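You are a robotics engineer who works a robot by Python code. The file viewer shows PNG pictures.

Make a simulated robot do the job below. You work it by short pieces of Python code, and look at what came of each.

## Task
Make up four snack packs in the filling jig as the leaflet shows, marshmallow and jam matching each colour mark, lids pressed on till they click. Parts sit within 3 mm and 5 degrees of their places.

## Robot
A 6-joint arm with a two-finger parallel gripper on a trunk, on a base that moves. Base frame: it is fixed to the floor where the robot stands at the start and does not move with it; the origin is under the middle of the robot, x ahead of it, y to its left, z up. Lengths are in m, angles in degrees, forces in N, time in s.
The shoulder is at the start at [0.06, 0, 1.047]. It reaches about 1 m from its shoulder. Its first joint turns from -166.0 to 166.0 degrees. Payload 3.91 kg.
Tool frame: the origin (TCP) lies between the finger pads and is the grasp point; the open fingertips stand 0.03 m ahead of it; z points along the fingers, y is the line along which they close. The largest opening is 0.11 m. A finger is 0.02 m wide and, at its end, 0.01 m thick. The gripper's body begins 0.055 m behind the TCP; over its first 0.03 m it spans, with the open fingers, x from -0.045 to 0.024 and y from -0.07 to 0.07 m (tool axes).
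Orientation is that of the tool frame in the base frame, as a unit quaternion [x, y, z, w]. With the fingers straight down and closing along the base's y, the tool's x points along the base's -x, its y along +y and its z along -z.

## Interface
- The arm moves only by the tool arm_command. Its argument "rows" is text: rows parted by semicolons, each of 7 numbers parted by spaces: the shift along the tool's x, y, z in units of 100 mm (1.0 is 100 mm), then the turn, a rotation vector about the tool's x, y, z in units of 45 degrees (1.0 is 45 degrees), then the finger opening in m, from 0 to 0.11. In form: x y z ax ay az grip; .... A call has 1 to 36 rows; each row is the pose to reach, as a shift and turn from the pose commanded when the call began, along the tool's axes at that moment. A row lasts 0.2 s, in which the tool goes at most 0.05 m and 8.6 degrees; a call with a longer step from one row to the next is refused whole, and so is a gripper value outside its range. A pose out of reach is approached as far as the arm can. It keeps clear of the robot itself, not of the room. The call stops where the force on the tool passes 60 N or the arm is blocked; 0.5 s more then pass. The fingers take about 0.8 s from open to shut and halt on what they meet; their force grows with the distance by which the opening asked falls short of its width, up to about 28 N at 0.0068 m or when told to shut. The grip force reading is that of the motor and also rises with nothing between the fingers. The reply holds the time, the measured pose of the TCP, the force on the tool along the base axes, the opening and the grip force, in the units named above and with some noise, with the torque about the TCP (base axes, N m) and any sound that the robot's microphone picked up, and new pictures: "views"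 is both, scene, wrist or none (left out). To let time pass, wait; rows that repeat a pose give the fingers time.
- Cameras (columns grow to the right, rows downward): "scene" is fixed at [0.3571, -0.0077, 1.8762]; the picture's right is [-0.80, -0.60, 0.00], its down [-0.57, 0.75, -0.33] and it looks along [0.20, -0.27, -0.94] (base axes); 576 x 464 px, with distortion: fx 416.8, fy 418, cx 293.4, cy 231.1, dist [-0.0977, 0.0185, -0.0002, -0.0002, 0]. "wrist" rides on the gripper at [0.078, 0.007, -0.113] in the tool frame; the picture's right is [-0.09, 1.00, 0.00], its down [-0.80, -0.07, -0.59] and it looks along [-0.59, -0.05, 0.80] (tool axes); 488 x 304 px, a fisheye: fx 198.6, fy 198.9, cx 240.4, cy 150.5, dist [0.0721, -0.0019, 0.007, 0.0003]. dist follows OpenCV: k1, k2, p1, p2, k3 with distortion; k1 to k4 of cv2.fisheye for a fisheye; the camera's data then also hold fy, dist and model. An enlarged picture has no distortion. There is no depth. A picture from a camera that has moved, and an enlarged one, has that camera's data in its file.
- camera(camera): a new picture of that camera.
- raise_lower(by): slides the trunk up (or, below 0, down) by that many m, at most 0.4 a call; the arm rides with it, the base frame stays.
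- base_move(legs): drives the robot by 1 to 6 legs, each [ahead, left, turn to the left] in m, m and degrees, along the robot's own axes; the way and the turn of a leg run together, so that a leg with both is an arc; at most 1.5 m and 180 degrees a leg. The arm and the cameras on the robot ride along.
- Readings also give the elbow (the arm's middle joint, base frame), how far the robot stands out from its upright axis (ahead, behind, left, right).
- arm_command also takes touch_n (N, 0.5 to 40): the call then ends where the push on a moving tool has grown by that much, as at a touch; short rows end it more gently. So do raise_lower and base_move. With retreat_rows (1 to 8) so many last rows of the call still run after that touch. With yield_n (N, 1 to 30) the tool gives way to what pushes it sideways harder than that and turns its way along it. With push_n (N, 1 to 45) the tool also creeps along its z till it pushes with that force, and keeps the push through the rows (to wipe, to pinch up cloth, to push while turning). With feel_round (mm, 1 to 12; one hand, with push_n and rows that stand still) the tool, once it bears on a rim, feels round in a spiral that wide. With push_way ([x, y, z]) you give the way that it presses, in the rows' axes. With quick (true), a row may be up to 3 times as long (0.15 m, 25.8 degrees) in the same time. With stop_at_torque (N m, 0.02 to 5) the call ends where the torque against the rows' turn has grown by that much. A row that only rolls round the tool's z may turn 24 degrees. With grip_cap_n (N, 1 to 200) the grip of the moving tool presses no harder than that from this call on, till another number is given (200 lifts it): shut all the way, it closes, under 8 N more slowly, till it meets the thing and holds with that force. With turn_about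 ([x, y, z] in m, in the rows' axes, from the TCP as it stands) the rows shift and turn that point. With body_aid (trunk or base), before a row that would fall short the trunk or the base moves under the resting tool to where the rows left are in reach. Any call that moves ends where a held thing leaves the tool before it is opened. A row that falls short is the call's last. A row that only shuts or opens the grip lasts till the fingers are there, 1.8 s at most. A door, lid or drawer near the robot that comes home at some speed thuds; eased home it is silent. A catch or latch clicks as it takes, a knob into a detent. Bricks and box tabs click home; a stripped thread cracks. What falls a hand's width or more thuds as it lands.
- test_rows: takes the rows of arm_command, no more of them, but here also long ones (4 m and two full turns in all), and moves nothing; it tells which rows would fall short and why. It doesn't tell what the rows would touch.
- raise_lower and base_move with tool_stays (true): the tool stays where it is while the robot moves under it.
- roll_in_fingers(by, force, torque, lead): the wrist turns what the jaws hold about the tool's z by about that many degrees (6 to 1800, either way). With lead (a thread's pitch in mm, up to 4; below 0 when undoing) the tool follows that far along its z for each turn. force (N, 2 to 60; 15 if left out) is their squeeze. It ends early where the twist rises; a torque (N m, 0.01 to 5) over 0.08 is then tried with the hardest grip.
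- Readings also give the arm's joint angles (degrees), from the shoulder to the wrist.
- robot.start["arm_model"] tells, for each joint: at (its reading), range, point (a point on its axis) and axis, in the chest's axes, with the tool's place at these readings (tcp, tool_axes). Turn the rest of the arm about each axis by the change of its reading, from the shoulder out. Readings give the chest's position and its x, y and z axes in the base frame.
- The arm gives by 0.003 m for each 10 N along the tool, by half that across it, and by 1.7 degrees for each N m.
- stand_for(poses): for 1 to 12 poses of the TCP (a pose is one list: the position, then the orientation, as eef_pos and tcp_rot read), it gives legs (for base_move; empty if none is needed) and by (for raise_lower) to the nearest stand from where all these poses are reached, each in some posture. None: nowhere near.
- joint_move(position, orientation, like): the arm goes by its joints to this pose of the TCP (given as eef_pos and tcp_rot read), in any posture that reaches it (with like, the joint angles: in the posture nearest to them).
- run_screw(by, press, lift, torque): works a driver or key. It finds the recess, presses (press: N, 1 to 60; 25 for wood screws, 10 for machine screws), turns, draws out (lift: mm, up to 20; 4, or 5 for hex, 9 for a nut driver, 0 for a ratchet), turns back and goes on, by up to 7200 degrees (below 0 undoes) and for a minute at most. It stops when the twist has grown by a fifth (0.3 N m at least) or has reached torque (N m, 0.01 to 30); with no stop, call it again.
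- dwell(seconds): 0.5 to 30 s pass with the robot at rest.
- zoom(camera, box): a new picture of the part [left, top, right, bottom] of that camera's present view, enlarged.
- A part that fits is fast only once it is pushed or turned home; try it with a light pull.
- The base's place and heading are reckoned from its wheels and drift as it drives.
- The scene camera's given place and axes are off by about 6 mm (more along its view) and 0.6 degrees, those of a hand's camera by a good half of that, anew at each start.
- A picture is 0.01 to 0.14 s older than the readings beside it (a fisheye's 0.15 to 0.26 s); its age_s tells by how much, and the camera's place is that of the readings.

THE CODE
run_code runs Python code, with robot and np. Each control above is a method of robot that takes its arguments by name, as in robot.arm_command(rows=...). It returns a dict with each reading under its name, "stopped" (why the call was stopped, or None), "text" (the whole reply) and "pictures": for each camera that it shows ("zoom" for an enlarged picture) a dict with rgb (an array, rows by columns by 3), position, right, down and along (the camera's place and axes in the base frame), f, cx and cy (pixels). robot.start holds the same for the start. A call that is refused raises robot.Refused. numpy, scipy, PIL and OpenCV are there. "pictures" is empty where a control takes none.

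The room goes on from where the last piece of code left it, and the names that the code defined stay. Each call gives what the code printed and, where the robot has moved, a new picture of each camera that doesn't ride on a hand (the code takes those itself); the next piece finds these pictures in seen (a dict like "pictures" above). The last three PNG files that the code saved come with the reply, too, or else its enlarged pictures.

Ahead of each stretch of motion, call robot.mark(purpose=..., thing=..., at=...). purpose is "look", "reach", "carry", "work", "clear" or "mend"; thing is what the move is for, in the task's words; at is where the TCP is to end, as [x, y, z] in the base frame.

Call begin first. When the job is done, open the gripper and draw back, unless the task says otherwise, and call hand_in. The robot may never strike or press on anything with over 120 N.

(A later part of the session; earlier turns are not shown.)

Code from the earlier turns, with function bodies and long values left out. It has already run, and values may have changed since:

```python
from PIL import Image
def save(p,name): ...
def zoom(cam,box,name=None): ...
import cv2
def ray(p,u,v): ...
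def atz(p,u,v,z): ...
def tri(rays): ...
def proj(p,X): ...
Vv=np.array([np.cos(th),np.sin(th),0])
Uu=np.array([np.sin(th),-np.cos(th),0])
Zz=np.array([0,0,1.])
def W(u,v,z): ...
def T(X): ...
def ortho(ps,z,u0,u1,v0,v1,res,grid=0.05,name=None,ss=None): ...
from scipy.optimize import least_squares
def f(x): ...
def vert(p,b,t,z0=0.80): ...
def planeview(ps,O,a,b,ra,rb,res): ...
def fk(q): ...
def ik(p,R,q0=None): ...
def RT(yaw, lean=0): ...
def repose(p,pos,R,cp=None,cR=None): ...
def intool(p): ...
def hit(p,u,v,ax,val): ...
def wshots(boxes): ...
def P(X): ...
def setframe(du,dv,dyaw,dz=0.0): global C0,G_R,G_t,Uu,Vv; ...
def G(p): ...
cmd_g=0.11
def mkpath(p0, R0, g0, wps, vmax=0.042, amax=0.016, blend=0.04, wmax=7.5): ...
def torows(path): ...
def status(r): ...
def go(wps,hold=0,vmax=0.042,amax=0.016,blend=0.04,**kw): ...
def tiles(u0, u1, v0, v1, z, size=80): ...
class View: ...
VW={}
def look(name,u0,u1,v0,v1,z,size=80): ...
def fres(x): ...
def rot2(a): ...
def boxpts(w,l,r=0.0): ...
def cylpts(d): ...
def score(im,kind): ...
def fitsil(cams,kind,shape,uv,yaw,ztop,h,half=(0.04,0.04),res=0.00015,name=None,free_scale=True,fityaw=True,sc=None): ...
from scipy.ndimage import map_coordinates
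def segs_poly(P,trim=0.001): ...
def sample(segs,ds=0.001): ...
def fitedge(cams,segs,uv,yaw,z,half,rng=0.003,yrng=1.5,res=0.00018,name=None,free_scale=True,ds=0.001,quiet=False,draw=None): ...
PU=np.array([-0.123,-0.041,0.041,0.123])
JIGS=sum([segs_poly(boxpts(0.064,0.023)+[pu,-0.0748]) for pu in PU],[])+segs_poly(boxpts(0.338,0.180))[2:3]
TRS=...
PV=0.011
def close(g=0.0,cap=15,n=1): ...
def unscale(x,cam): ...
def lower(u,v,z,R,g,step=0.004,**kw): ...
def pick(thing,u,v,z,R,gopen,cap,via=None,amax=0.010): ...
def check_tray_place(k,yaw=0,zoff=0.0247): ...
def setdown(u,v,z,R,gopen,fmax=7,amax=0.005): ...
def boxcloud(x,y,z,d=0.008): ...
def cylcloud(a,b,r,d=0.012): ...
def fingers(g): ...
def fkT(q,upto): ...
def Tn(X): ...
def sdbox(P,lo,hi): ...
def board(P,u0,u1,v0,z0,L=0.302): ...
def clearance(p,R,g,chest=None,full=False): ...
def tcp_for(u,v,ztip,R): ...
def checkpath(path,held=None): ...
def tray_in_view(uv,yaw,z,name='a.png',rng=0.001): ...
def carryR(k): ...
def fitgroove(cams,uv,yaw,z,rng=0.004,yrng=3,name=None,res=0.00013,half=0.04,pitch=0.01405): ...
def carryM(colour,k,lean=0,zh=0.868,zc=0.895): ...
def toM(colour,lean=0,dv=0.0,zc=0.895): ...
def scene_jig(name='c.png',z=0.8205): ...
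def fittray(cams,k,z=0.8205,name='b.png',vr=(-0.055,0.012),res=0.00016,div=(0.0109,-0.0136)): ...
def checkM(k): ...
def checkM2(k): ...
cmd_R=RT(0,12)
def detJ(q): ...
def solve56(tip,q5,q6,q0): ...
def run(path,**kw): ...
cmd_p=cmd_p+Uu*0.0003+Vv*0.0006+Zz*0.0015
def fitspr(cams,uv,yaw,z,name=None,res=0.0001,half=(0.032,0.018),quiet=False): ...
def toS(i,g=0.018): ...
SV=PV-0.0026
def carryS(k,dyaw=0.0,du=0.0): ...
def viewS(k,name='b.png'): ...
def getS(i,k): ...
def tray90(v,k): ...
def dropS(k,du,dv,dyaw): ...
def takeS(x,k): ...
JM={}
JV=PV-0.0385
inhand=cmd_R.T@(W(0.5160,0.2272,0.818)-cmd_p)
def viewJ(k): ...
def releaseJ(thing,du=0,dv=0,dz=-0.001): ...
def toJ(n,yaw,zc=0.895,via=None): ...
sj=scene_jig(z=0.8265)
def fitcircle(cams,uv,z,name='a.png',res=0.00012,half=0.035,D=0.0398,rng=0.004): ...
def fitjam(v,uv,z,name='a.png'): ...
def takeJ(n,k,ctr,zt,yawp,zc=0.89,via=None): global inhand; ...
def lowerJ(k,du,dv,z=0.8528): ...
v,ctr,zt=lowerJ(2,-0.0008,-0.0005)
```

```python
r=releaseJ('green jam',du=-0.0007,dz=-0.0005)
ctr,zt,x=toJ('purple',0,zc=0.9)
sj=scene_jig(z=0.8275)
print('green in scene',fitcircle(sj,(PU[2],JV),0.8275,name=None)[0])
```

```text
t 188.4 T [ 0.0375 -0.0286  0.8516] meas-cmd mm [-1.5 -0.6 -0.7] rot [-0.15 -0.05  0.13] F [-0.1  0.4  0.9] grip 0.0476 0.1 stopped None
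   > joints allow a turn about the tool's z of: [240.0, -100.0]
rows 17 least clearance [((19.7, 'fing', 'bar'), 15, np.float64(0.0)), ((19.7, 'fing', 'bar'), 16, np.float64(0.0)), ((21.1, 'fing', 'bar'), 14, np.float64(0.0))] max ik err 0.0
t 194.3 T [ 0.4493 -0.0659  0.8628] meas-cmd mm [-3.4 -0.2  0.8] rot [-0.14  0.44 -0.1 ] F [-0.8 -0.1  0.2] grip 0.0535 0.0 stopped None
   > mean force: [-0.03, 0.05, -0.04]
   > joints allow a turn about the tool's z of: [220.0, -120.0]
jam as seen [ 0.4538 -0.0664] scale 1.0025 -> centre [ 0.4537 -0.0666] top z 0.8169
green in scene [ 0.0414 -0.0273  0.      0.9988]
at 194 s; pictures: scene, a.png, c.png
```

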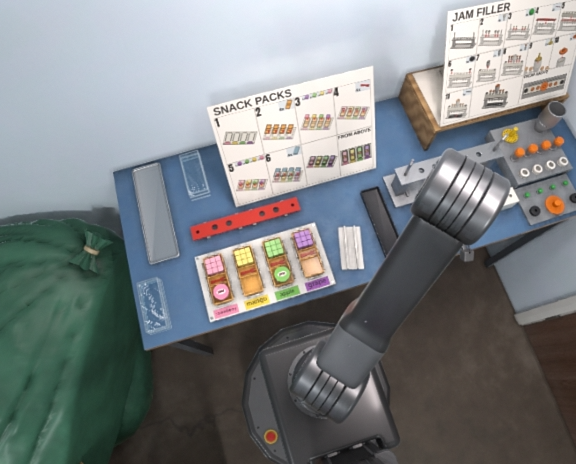

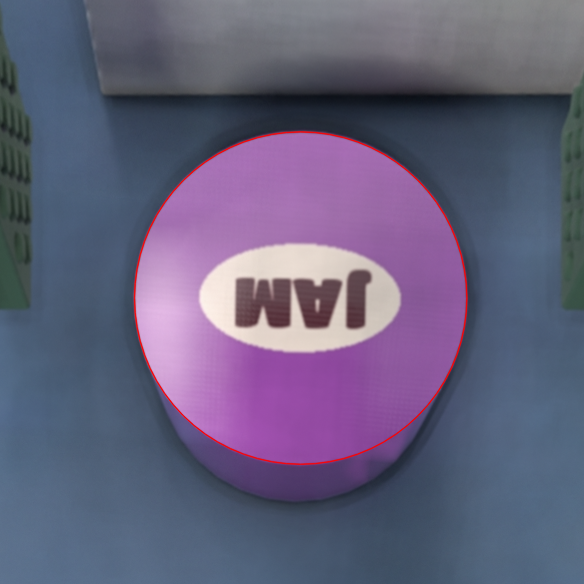

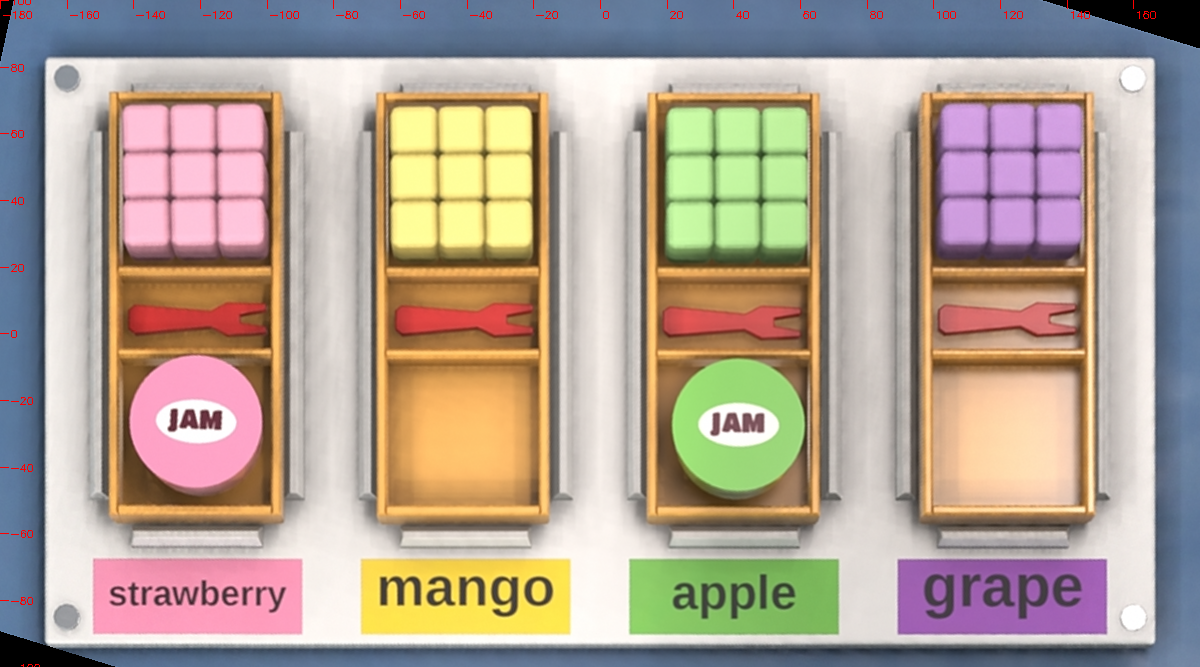

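```python
assert abs(zt-0.817)<0.0015
v,ctr,zt=takeJ('purple',3,ctr,zt,0,zc=0.892)
```

```text
t 197.3 T [ 0.4522 -0.0659  0.84  ] meas-cmd mm [-1.6  0.7 -1.1] rot [-0.25  0.4  -0.1 ] F [ 0.4  1.1 -0.4] grip 0.0383 7.9 stopped None
   > joints allow a turn about the tool's z of: [220.0, -120.0]
t 201.0 T [ 0.1208 -0.0291  0.8697] meas-cmd mm [-1.7 -1.6  1. ] rot [-0.21  0.29 -0.1 ] F [-0.1 -0.2  0.4] grip 0.0383 8.0 stopped None
   > mean force: [-0.05, -0.08, -0.29]
   > joints allow a turn about the tool's z of: [170.0, -170.0]
jam as seen [ 0.1226 -0.0274] scale 1.0080 -> centre [ 0.1226 -0.028 ] top z 0.8456
camera [ 0.1184 -0.107   0.9827]
at 201 s; pictures: scene, a.png, b.png
```

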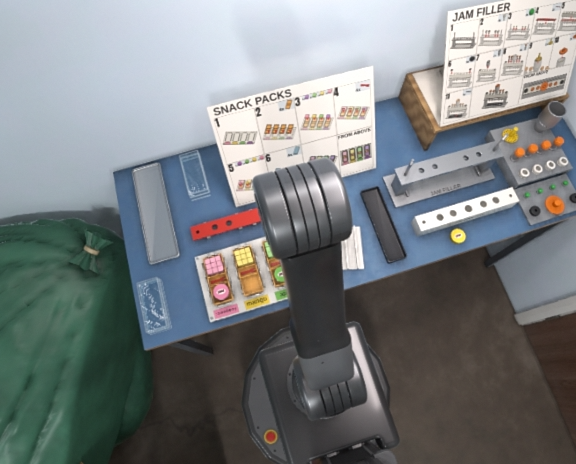

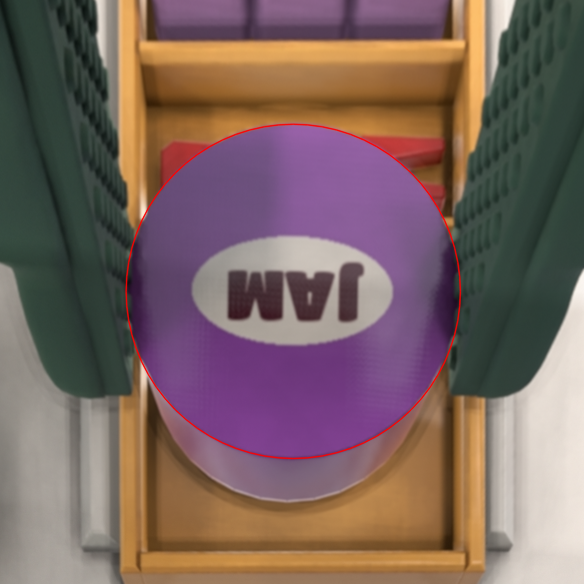

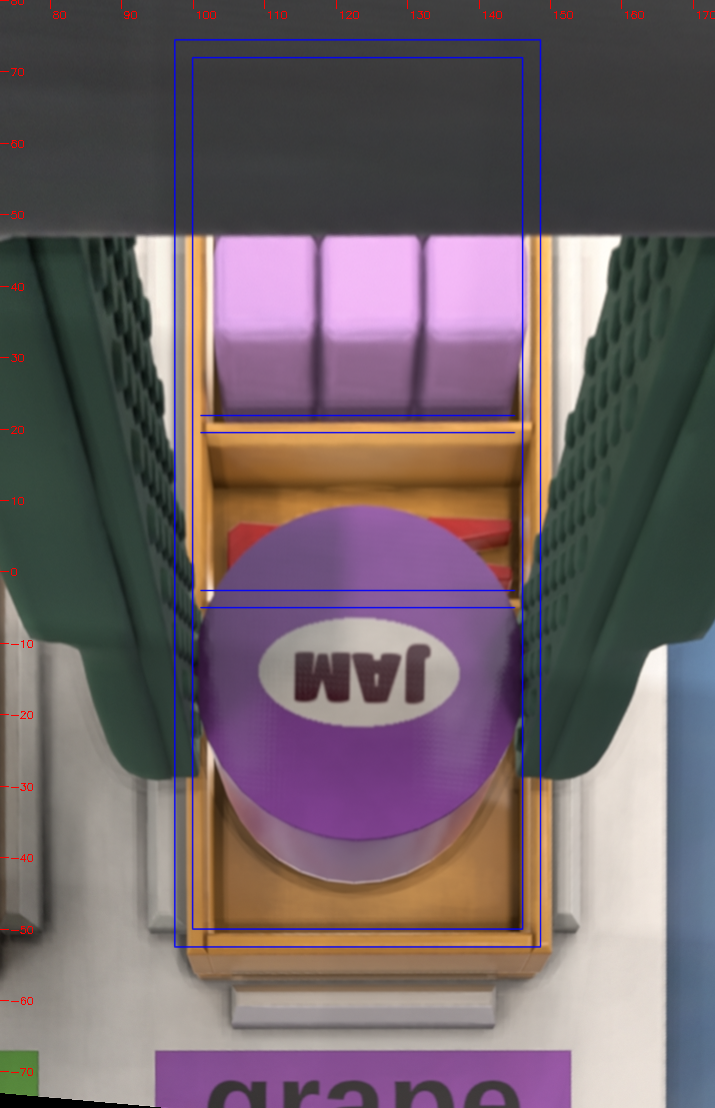

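```python
v,ctr,zt=lowerJ(3,0.0009,0.0,z=0.8525)
```

```text
t 202.1 T [ 0.1212 -0.0269  0.8525] meas-cmd mm [-2.2  0.6  0. ] rot [-0.21  0.29 -0.07] F [ 0.2 -0.3  0. ] grip 0.0383 8.4 stopped None
   > joints allow a turn about the tool's z of: [170.0, -170.0]
jam as seen [ 0.1235 -0.0274] scale 1.0091 -> centre [ 0.1235 -0.0281] top z 0.8296
camera [ 0.1193 -0.107   0.9665]
at 202 s; pictures: scene, a.png, b.png
```

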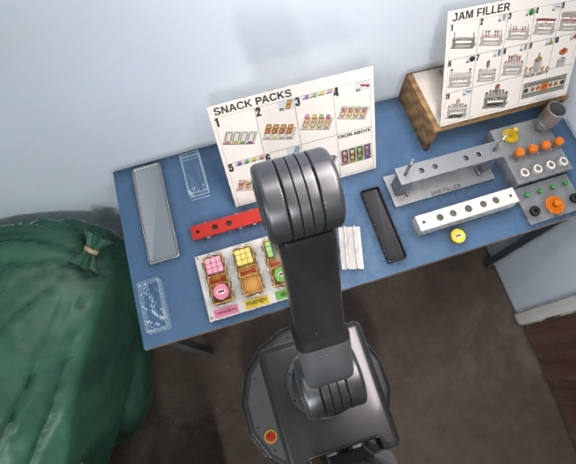

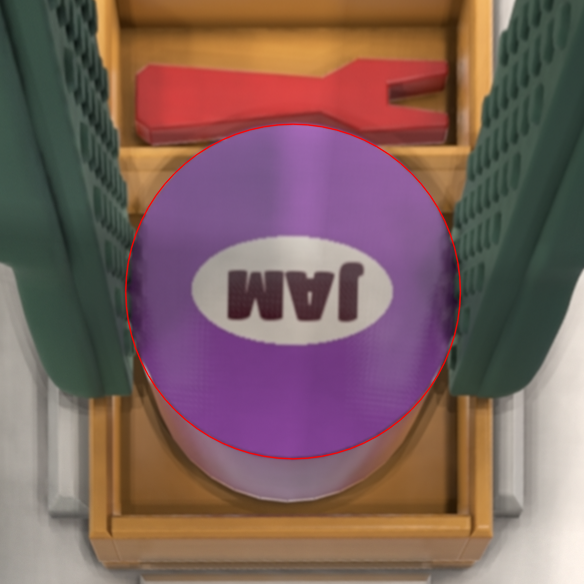

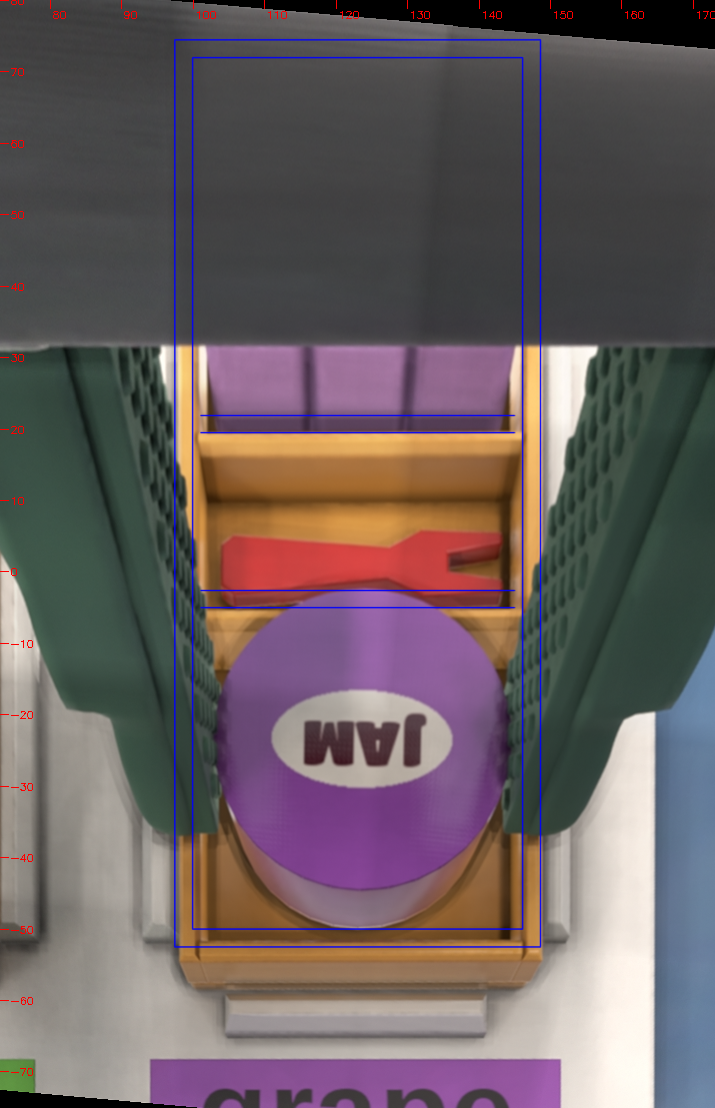

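```python
r=releaseJ('purple jam',du=-0.0003,dv=-0.0003,dz=-0.0007)
ctr,zt,x=toJ('yellow',0,zc=0.892)
sj=scene_jig(z=0.8275)
print('purple in scene',fitcircle(sj,(PU[3],JV),0.8275,name=None)[0])
assert abs(zt-0.817)<0.002 and abs(ctr[0]-JM['yellow'][0])<0.003
v,ctr,zt=takeJ('yellow',1,ctr,min(zt,0.8175),0,zc=0.895)
```

```text
t 203.0 T [ 0.1216 -0.0286  0.8519] meas-cmd mm [-1.5 -0.8  0.1] rot [-0.18  0.18 -0.07] F [-0.3  0.1  0.5] grip 0.0475 0.0 stopped None
   > joints allow a turn about the tool's z of: [170.0, -170.0]
rows 14 least clearance [((16.3, 'fing', 'bar'), 8, np.float64(0.0)), ((18.5, 'fing', 'bar'), 9, np.float64(0.0)), ((19.6, 'fing', 'bar'), 12, np.float64(0.0))] max ik err 0.0
t 207.0 T [ 0.5301 -0.066   0.8603] meas-cmd mm [-1.2 -0.4 -1.7] rot [0.   0.   0.04] F [-0.  -0.9 -0.2] grip 0.0515 0.1 stopped None
   > mean force: [-0.17, 0.07, -0.03]
   > joints allow a turn about the tool's z of: [220.0, -110.0]
jam as seen [ 0.5312 -0.0668] scale 1.0055 -> centre [ 0.5312 -0.0672] top z 0.8174
purple in scene [ 0.1235 -0.0276  0.      0.9973]
t 209.7 T [ 0.5295 -0.0682  0.8415] meas-cmd mm [-1.8 -1.  -0.1] rot [ 0.14 -0.08  0.04] F [-0.2  0.7  0.1] grip 0.0385 8.8 stopped None
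   > joints allow a turn about the tool's z of: [220.0, -110.0]
t 214.7 T [-0.0434 -0.0285  0.87  ] meas-cmd mm [-1.9 -1.   1.3] rot [-0.   -0.    0.04] F [-0.1  0.3 -0.7] grip 0.0385 7.6 stopped None
   > mean force: [-0.27, 0.17, -0.3]
   > joints allow a turn about the tool's z of: [140.0, -200.0]
jam as seen [-0.0414 -0.0265] scale 1.0102 -> centre [-0.0414 -0.0273] top z 0.8459
camera [-0.0456 -0.107   0.9827]
at 215 s; pictures: scene, c.png, a.png, b.png
```

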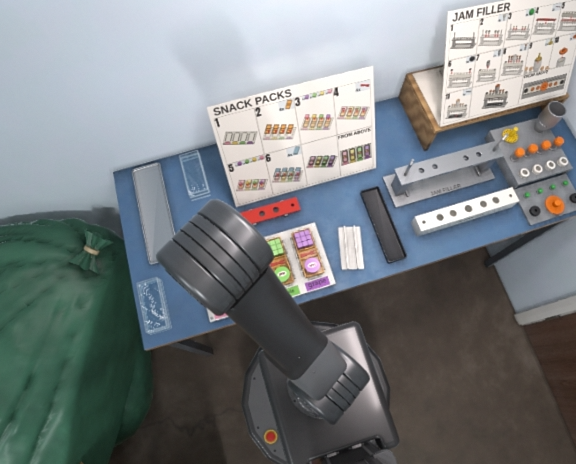

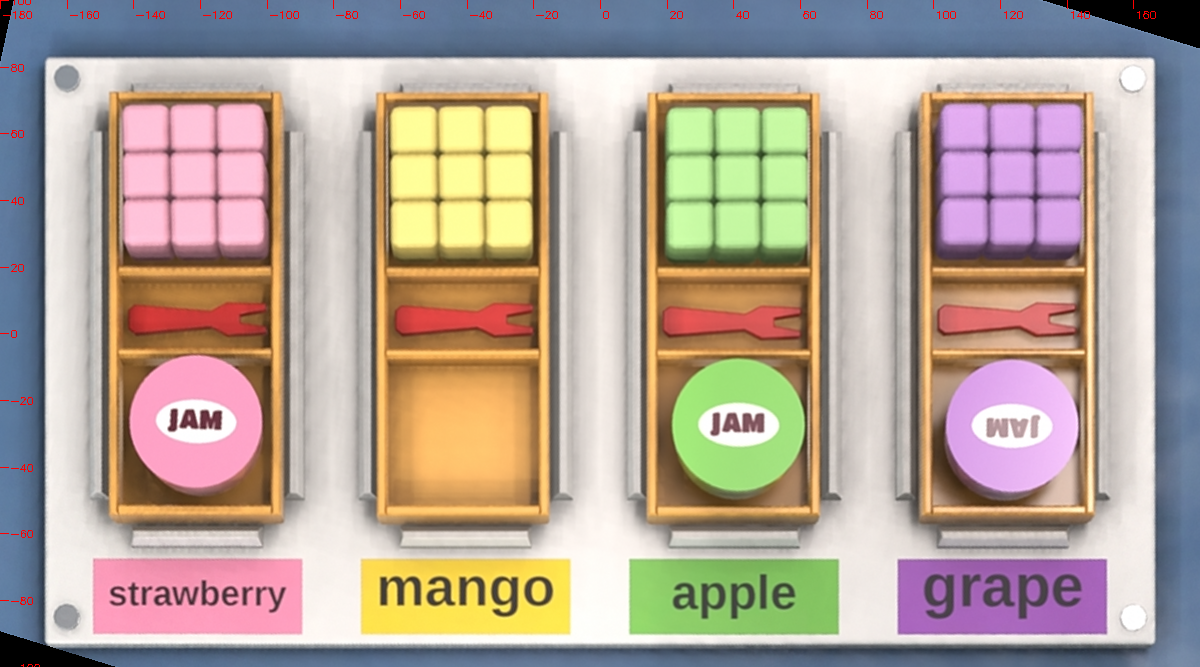

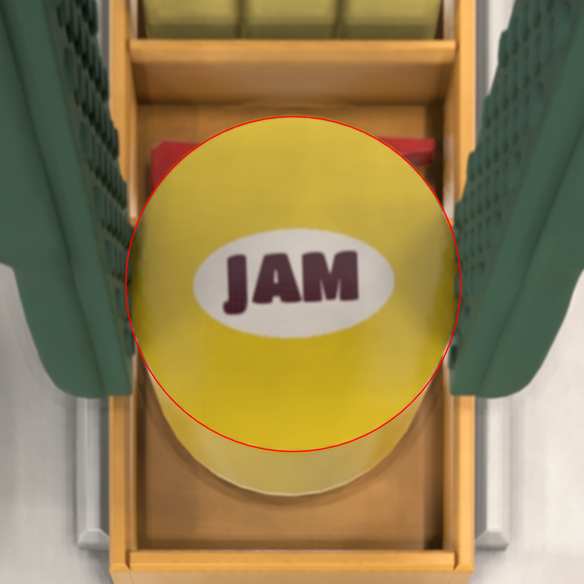

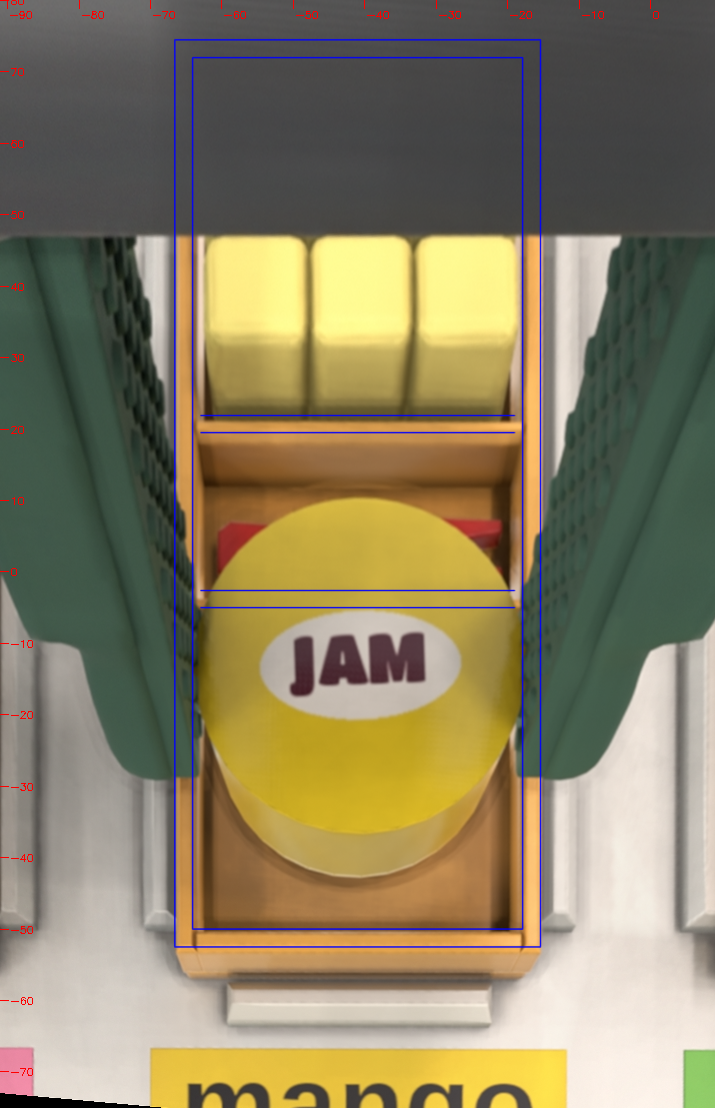

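```python
v,ctr,zt=lowerJ(1,-0.0002,-0.0009,z=0.8523)
SLn=[G(zoom('scene',[130,270,180,340])) for i in range(3)];SLf=[G(zoom('scene',[170,145,215,205])) for i in range(3)]
ims=[ortho(SLn,0.80,-0.35,-0.25,-0.09,0.085,0.0002,grid=0.01),ortho(SLf,0.80,-0.17,-0.07,0.24,0.44,0.0002,grid=0.01)]
h=max(i.shape[0] for i in ims);Image.fromarray(np.hstack([np.pad(i,((0,h-i.shape[0]),(0,0),(0,0))) for i in ims])).save('c.png')
```

```text
t 215.9 T [-0.0446 -0.0273  0.8519] meas-cmd mm [-2.9  1.1 -0.4] rot [-0.08 -0.14  0.04] F [-0.3  0.6  1.7] grip 0.0385 8.2 stopped None
   > joints allow a turn about the tool's z of: [140.0, -200.0]
jam as seen [-0.0416 -0.0274] scale 1.0074 -> centre [-0.0416 -0.028 ] top z 0.8291
camera [-0.0458 -0.1079  0.9663]
at 216 s; pictures: scene, a.png, b.png, c.png
```

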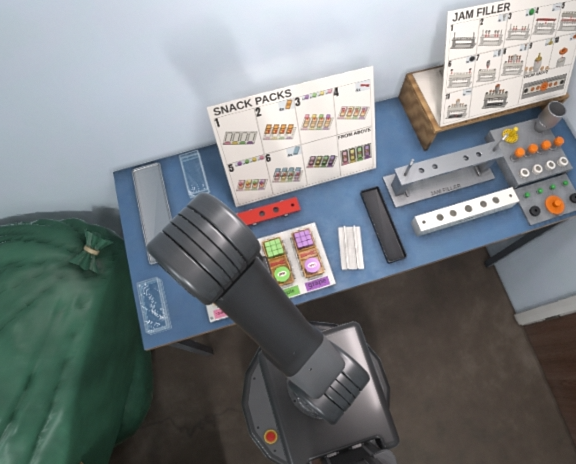

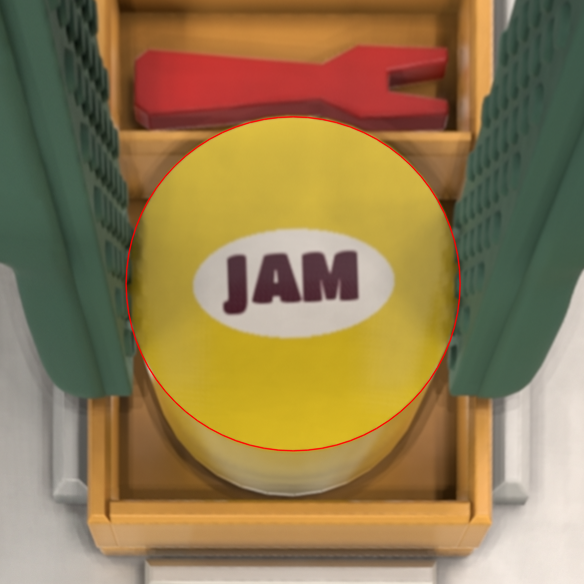

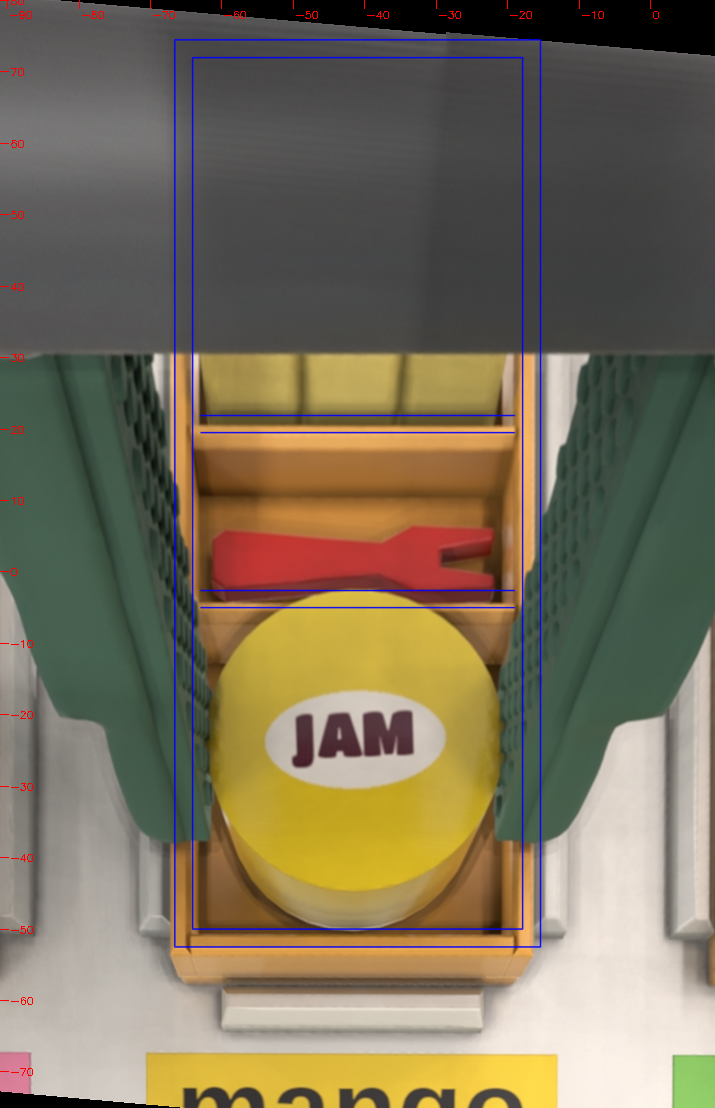

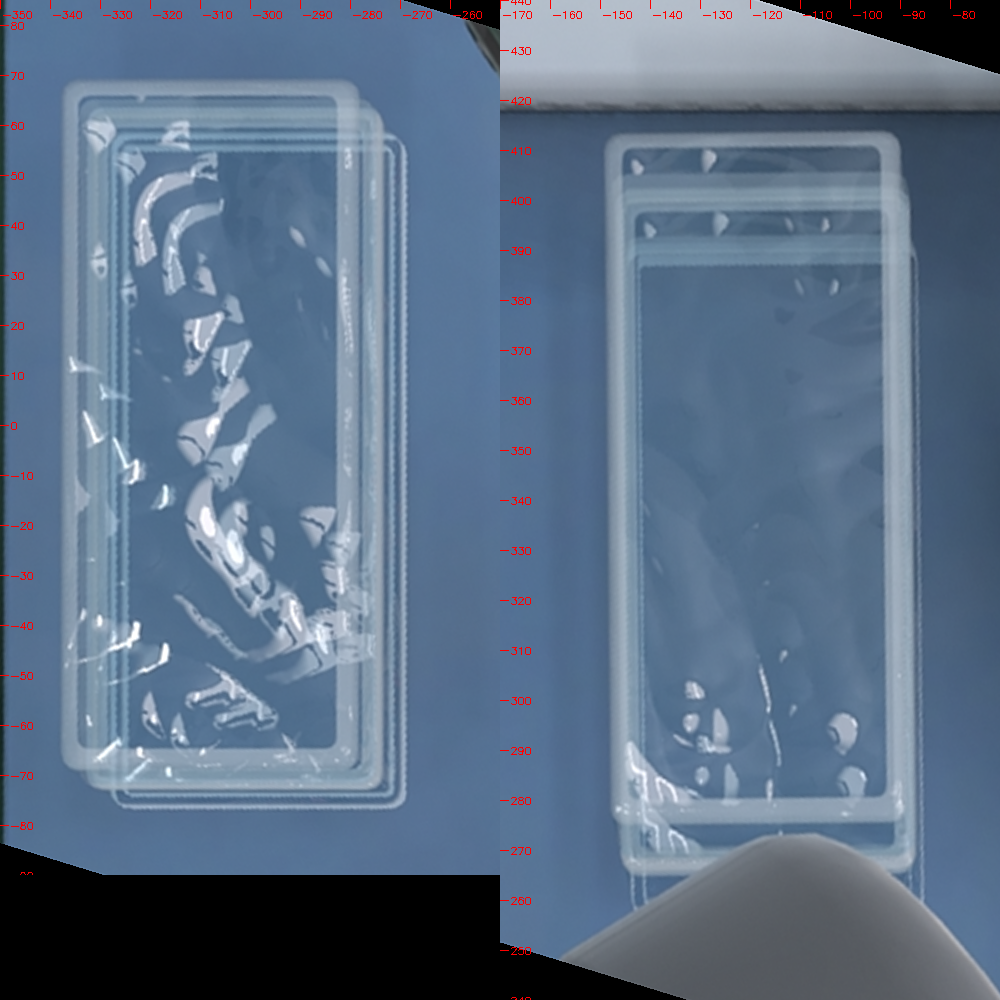

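```python
r=releaseJ('yellow jam',dz=0.0)
def toL(uv,yaw,ztop,zc=0.9,via=None,g=0.074):
    p0=T(cmd_p);R=RT(yaw);tgt=W(uv[0],uv[1],ztop+0.048)
    wps=[(W(p0[0],p0[1],zc),cmd_R,cmd_g,0.02)]+(via or [])+[(W(uv[0],uv[1],max(zc,ztop+0.06)),R,g,0.025),(tgt,R,g)]
    path=mkpath(cmd_p,cmd_R,cmd_g,wps,amax=0.013);checkpath(path)
    robot.mark(purpose='reach',thing='lid',at=list(W(uv[0],uv[1],ztop+0.018)))
    r=run(path+[path[-1]]*2)
    return look('l',uv[0]-0.045,uv[0]+0.045,uv[1]-0.08,uv[1]+0.08,ztop-0.008,size=70)
v=toL((-0.298,-0.009),0,0.833)
o=ortho(v.cams(),0.833,-0.343,-0.253,-0.09,0.075,0.00014,name='a.png',grid=0.01);print(T(v.cams()[0]['position']))
sj=scene_jig(z=0.8275)
print('yellow in scene',fitcircle(sj,(PU[1],JV),0.8275,name=None)[0])
```

```text
t 216.9 T [-0.0448 -0.0274  0.8523] meas-cmd mm [-3.1  1.   0. ] rot [-0.22 -0.07  0.04] F [ 0.   0.1 -0.4] grip 0.0475 0.0 stopped None
   > mean force: [0.13, 0.52, 0.4]
   > joints allow a turn about the tool's z of: [140.0, -200.0]
rows 11 least clearance [((213.9, 'body', 'board'), 0, np.float64(0.0)), ((221.9, 'fing', 'board'), 1, np.float64(0.0)), ((225.3, 'fing', 'board'), 2, np.float64(0.0))] max ik err 0.0
t 220.1 T [-0.3017 -0.0084  0.8802] meas-cmd mm [-3.7  0.6 -0.8] rot [-0.12 -0.4  -0.07] F [-0.5  0.2 -0.5] grip 0.0745 0.1 stopped None
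   > mean force: [0.01, 0.09, -0.03]
   > joints allow a turn about the tool's z of: [110.0, -230.0]
[-0.3021 -0.0885  0.995 ]
yellow in scene [-0.0409 -0.0277  0.      1.0007]
at 220 s; pictures: scene, a.png, c.png
```

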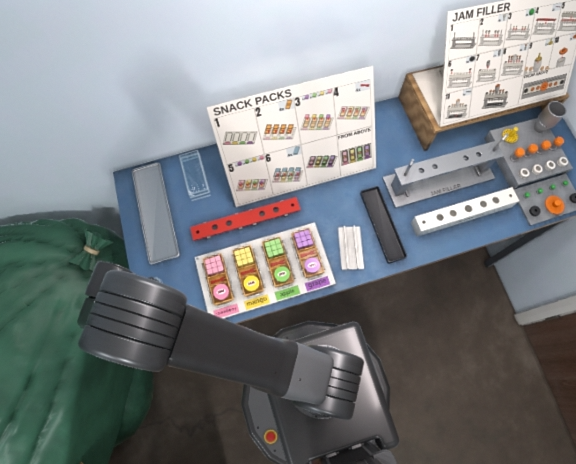

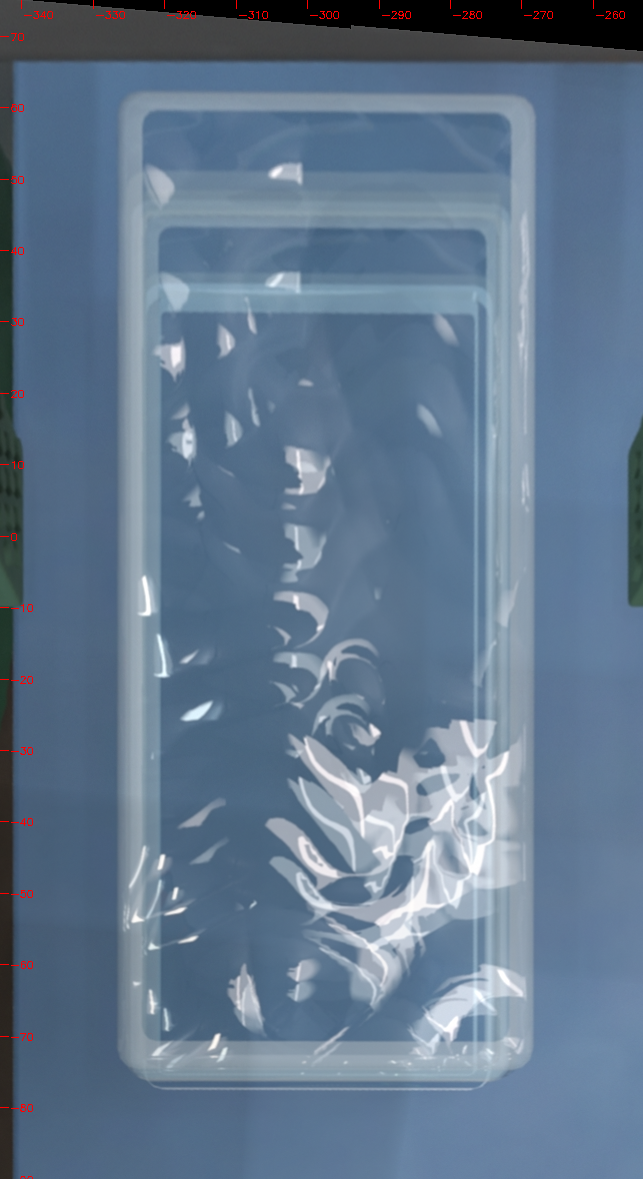

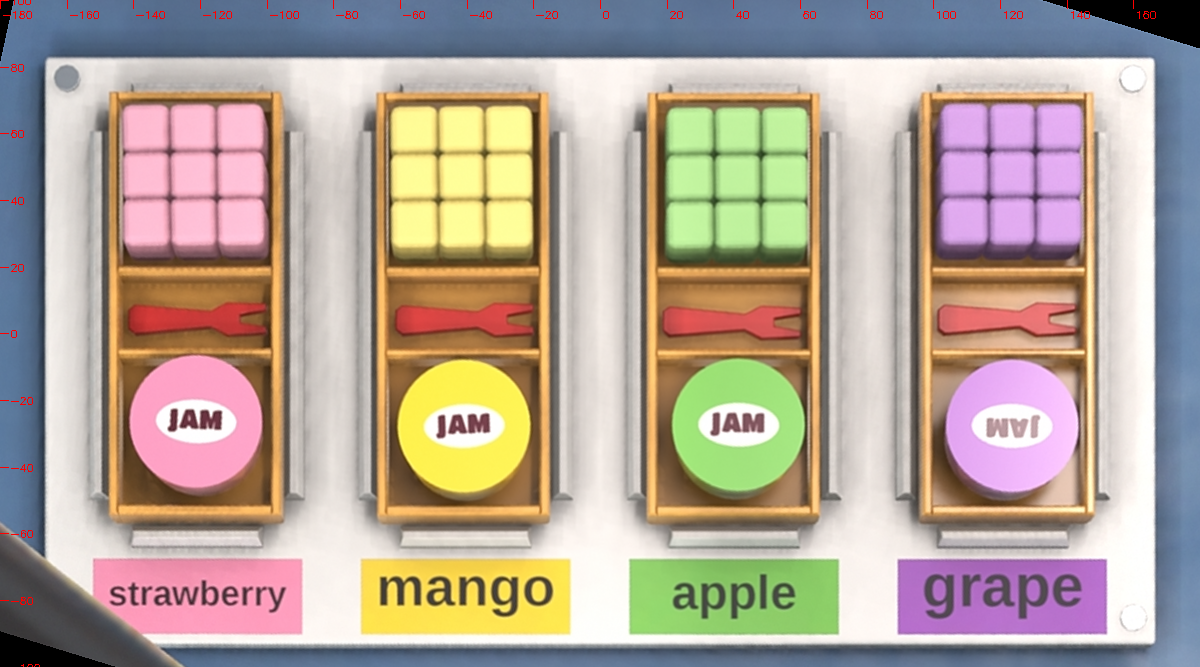

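```python
def audit(sj):
    xj,_=fitedge(sj,JIGS,(0,0),0,0.8065,(0.18,0.1),res=0.00025,rng=0.001,yrng=0.5,free_scale=False,quiet=True)
    J=lambda k,dv:xj[:2]+rot2(xj[2])@[PU[k],PV+dv]
    import io,contextlib
    for k in range(4):
        with contextlib.redirect_stdout(io.StringIO()):
            ct,yw,zr=fittray(sj,k,z=0.821,name=None,vr=(-0.055,0.06))
            xm,_=fitgroove(sj,(PU[k],0.047),0,0.830);xs,_=fitspr(sj,(PU[k],SV),0,0.8125);xc,_=fitcircle(sj,(PU[k],JV),0.8275,name=None)
            xt,_=fitedge(sj,TRS,(PU[k],PV),0,0.821,(0.04,0.08),rng=0.0005,yrng=0.5,free_scale=False)
        f=lambda a:np.round(a*1000,1)
        print(k,'tray',f(xt[:2]-J(k,0)),round(xt[2],1),'| marsh',f(xm[:2]-J(k,0.036)),round(xm[2],1),'| spreader',f(xs[:2]-J(k,-0.0026)),round(xs[2],1),'| jam',f(xc[:2]-J(k,-0.0385)))
audit(sj)
```

```text
0 tray [ 0.6 -0.3] -0.3 | marsh [ 1.1 -0. ] 0.4 | spreader [ 0.6 -0.1] 0.4 | jam [1.6 1.1]
1 tray [-0.2 -0.4] 0.4 | marsh [-0.6 -0.5] 0.3 | spreader [-0.1 -0.3] 0.6 | jam [ 0.1 -0.2]
2 tray [-0.8 -0.5] 0.0 | marsh [ 0.  -0.7] -0.0 | spreader [-0.9 -0.9] -0.6 | jam [0.4 0.2]
3 tray [ 0.2 -0.4] 0.7 | marsh [0.2 0.3] -0.0 | spreader [0.7 0.1] -0.1 | jam [ 0.5 -0.1]
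at 220 s; pictures: none, as the robot has not moved
```

```python
R=RT(-0.18)
r=pick('lid',-0.2973,-0.0072,0.853,R,0.072,25,amax=0.007)
assert 0.054<r['grip_width']<0.061
def carryL(k,zc=0.892,via=None,yaw=0.0,du=0.0,dv=0.0):
    p0=T(cmd_p);R=RT(yaw);tgt=W(PU[k]+du,PV+dv,0.861)
    wps=[(W(p0[0],p0[1],zc),cmd_R,0,0.025)]+(via or [])+[(W(PU[k]+du,PV+dv,zc-0.002),R,0,0.016),(tgt,R,0)]
    path=mkpath(cmd_p,cmd_R,0,wps,vmax=0.036,amax=0.009)
    robot.mark(purpose='carry',thing='lid to its tray',at=list(tgt-Zz*0.009))
    return run(path+[path[-1]]*2)
def viewL(k,z=0.8215,name='a.png',v0=-0.068,v1=0.075):
    v=look('l',PU[k]-0.045,PU[k]+0.045,-0.07,0.08,0.8215,size=64)
    o=ortho(v.cams(),z,PU[k]-0.042,PU[k]+0.042,v0,v1,0.00012,name=name,grid=0.01);print('camera',T(v.cams()[0]['position']));return v
r=carryL(0,yaw=-0.2,du=0.0,dv=0.0)
v=viewL(0)
o=ortho(v.cams(),0.823,PU[0]-0.036,PU[0]+0.036,-0.064,-0.036,0.00005,name='b.png',grid=0.005)
```

```text
t 221.9 T [-0.2989 -0.0068  0.8526] meas-cmd mm [-1.6  0.4 -0.4] rot [-0.15 -0.29  0.11] F [-0.4 -0.5  0.5] grip 0.0576 24.8 stopped None
   > joints allow a turn about the tool's z of: [110.0, -230.0]
t 224.6 T [-0.1245  0.0107  0.8605] meas-cmd mm [-1.5 -0.3 -0.5] rot [-0.15 -0.29  0.13] F [-0.8 -0.4  0.3] grip 0.0573 25.0 stopped None
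   > mean force: [0.13, 0.03, -0.14]
   > joints allow a turn about the tool's z of: [130.0, -210.0]
camera [-0.1274 -0.0685  0.975 ]
at 225 s; pictures: scene, a.png, b.png
```

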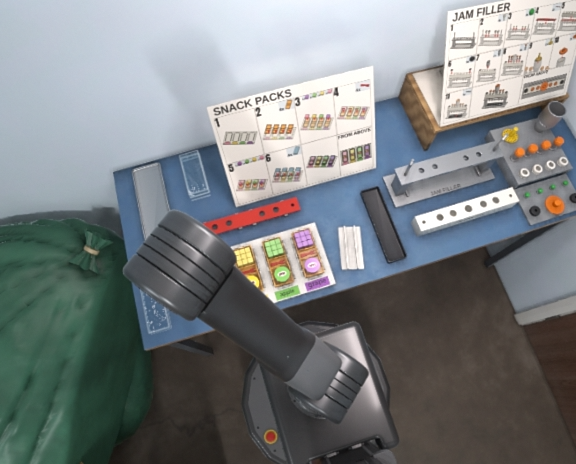

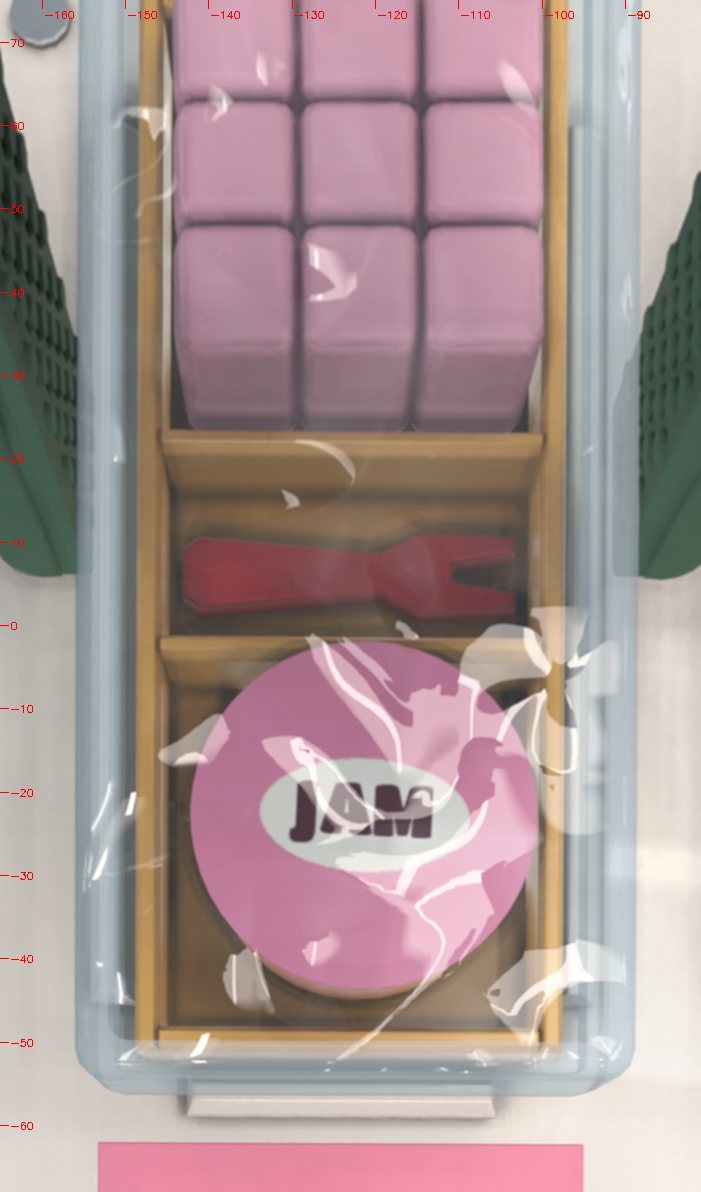

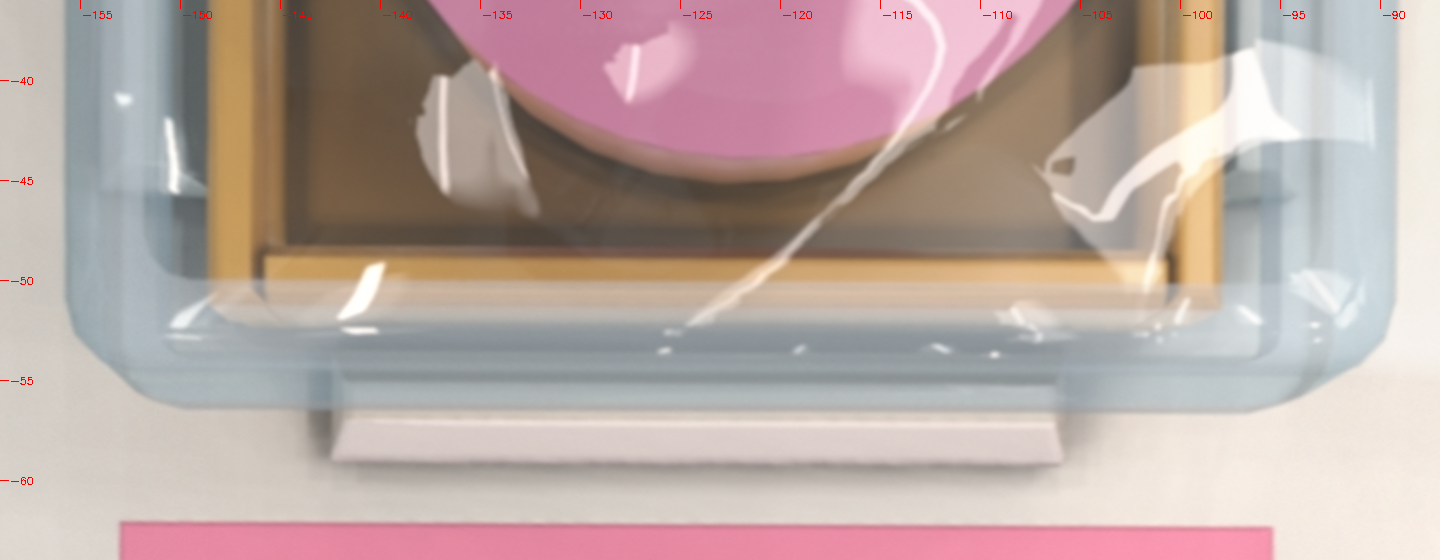

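```python
p0=T(cmd_p);R=cmd_R.copy()
r=go([(W(p0[0]-0.0002,p0[1]+0.0011,0.859),R,0),(W(p0[0]-0.0002,p0[1]+0.0011,0.8565),R,0)],amax=0.003,blend=0.001,hold=2)
v=viewL(0)
o=ortho(v.cams(),0.8215,PU[0]-0.036,PU[0]+0.036,-0.064,-0.036,0.00005,name='b.png',grid=0.005)
```

```text
t 225.7 T [-0.1251  0.0122  0.8561] meas-cmd mm [-1.9  0.1 -0.4] rot [-0.15 -0.29  0.13] F [-0.2  0.7 -1.1] grip 0.0573 25.2 stopped None
   > mean force: [0.25, -0.12, -0.1]
   > joints allow a turn about the tool's z of: [130.0, -210.0]
camera [-0.1276 -0.0674  0.9705]
at 226 s; pictures: scene, a.png, b.png
```

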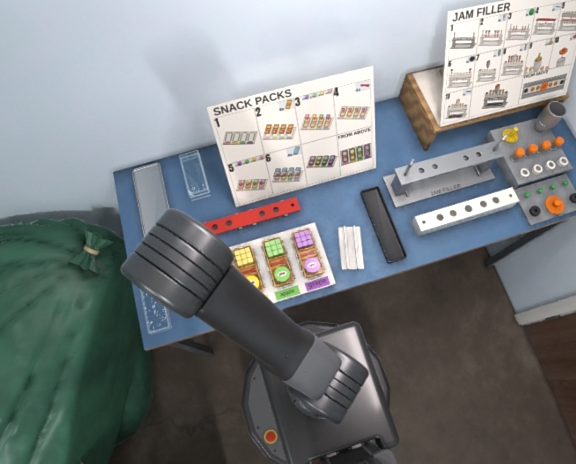

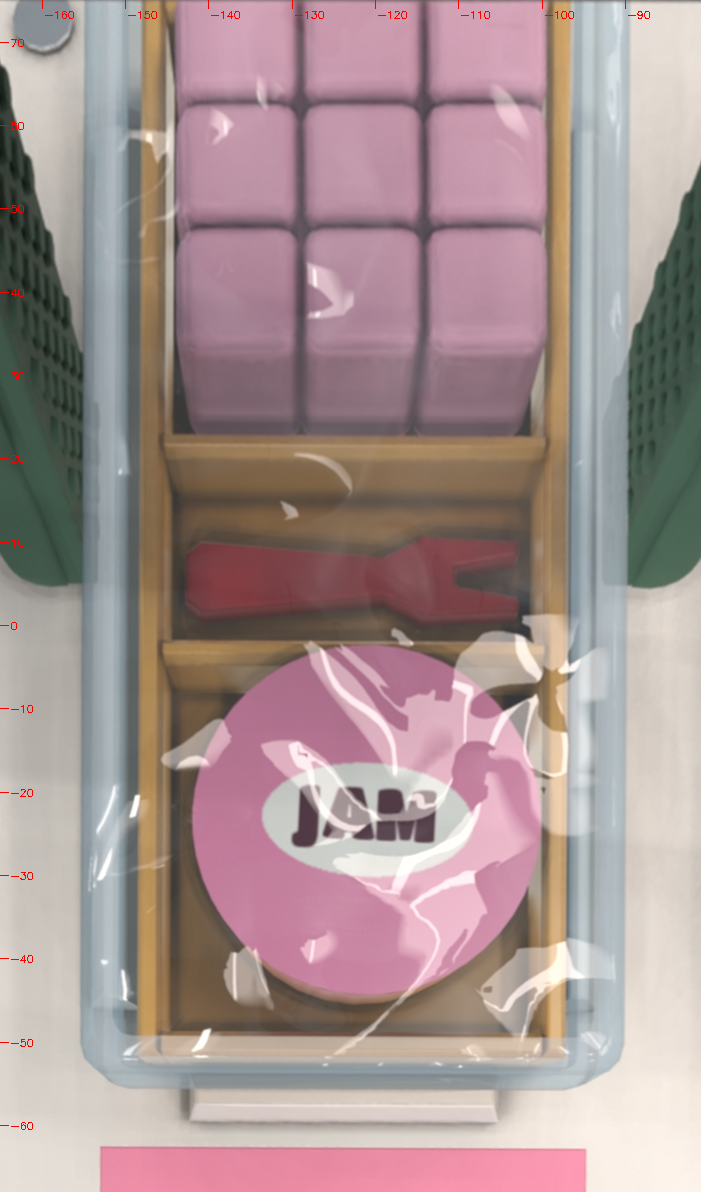

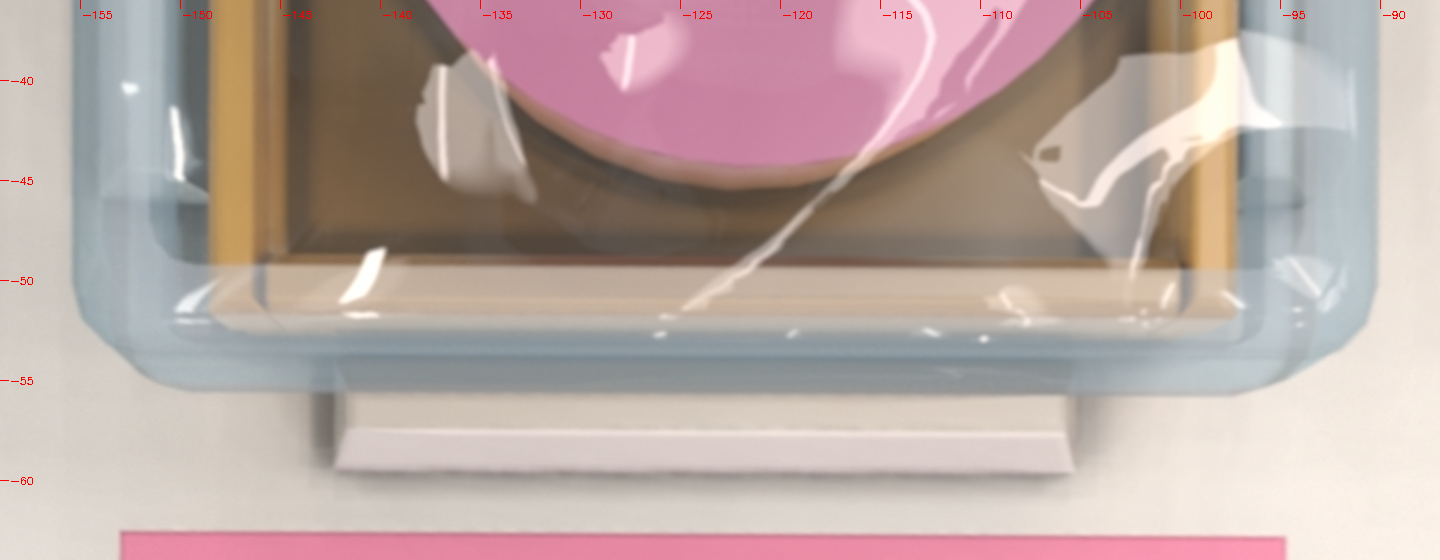

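```python
robot.mark(purpose='work',thing='lid on the strawberry pack (press till it clicks)',at=list(cmd_p-Zz*0.005))
r=run([(cmd_p,cmd_R,0)]*5,push_n=15)
print(r['text'])
v=viewL(0)
```

```text
t 226.9 T [-0.1245  0.0113  0.8494] meas-cmd mm [-1.3 -0.8  1.1] rot [-0.08 -0.14  0.13] F [ 0.8 -0.7 16.7] grip 0.0573 25.3 stopped None
   > mean force: [-0.06, 0.04, 8.95]
   > joints allow a turn about the tool's z of: [130.0, -210.0]
   > heard: snap
t: 226.9
eef_pos: [0.6651, -0.0774, 0.8494]
tcp_rot: [0.298, 0.955, -0.001, -0.001]
contact_force: [-1.0, -0.3, 16.7]
mean force: [-0.06, 0.04, 8.95]
wrist_torque: [0.01, 0.02, 0.02]
grip_width: 0.0573
grasp_force: 25.3
joint angles: [-39.4, 41.8, 0.0, 112.4, 0.0, 25.9, 39.3]
elbow: [0.5493, -0.0243, 1.4004]
joints allow a turn about the tool's z of: [130.0, -210.0]
trunk travel left (down, up): [-0.462, 0.078]
robot x, y, heading: [0.2496, -0.0109, -34.8]
stands out: [0.431, 0.28, 0.289, 0.28]
chest position: [0.2524, -0.0081, 1.0461]
chest axes: [[0.8214, -0.5704, 0.0], [0.5704, 0.8214, -0.0006], [0.0003, 0.0005, 1.0]]
heard: snap
camera [-0.1276 -0.0674  0.9623]
at 227 s; pictures: scene, a.png
```

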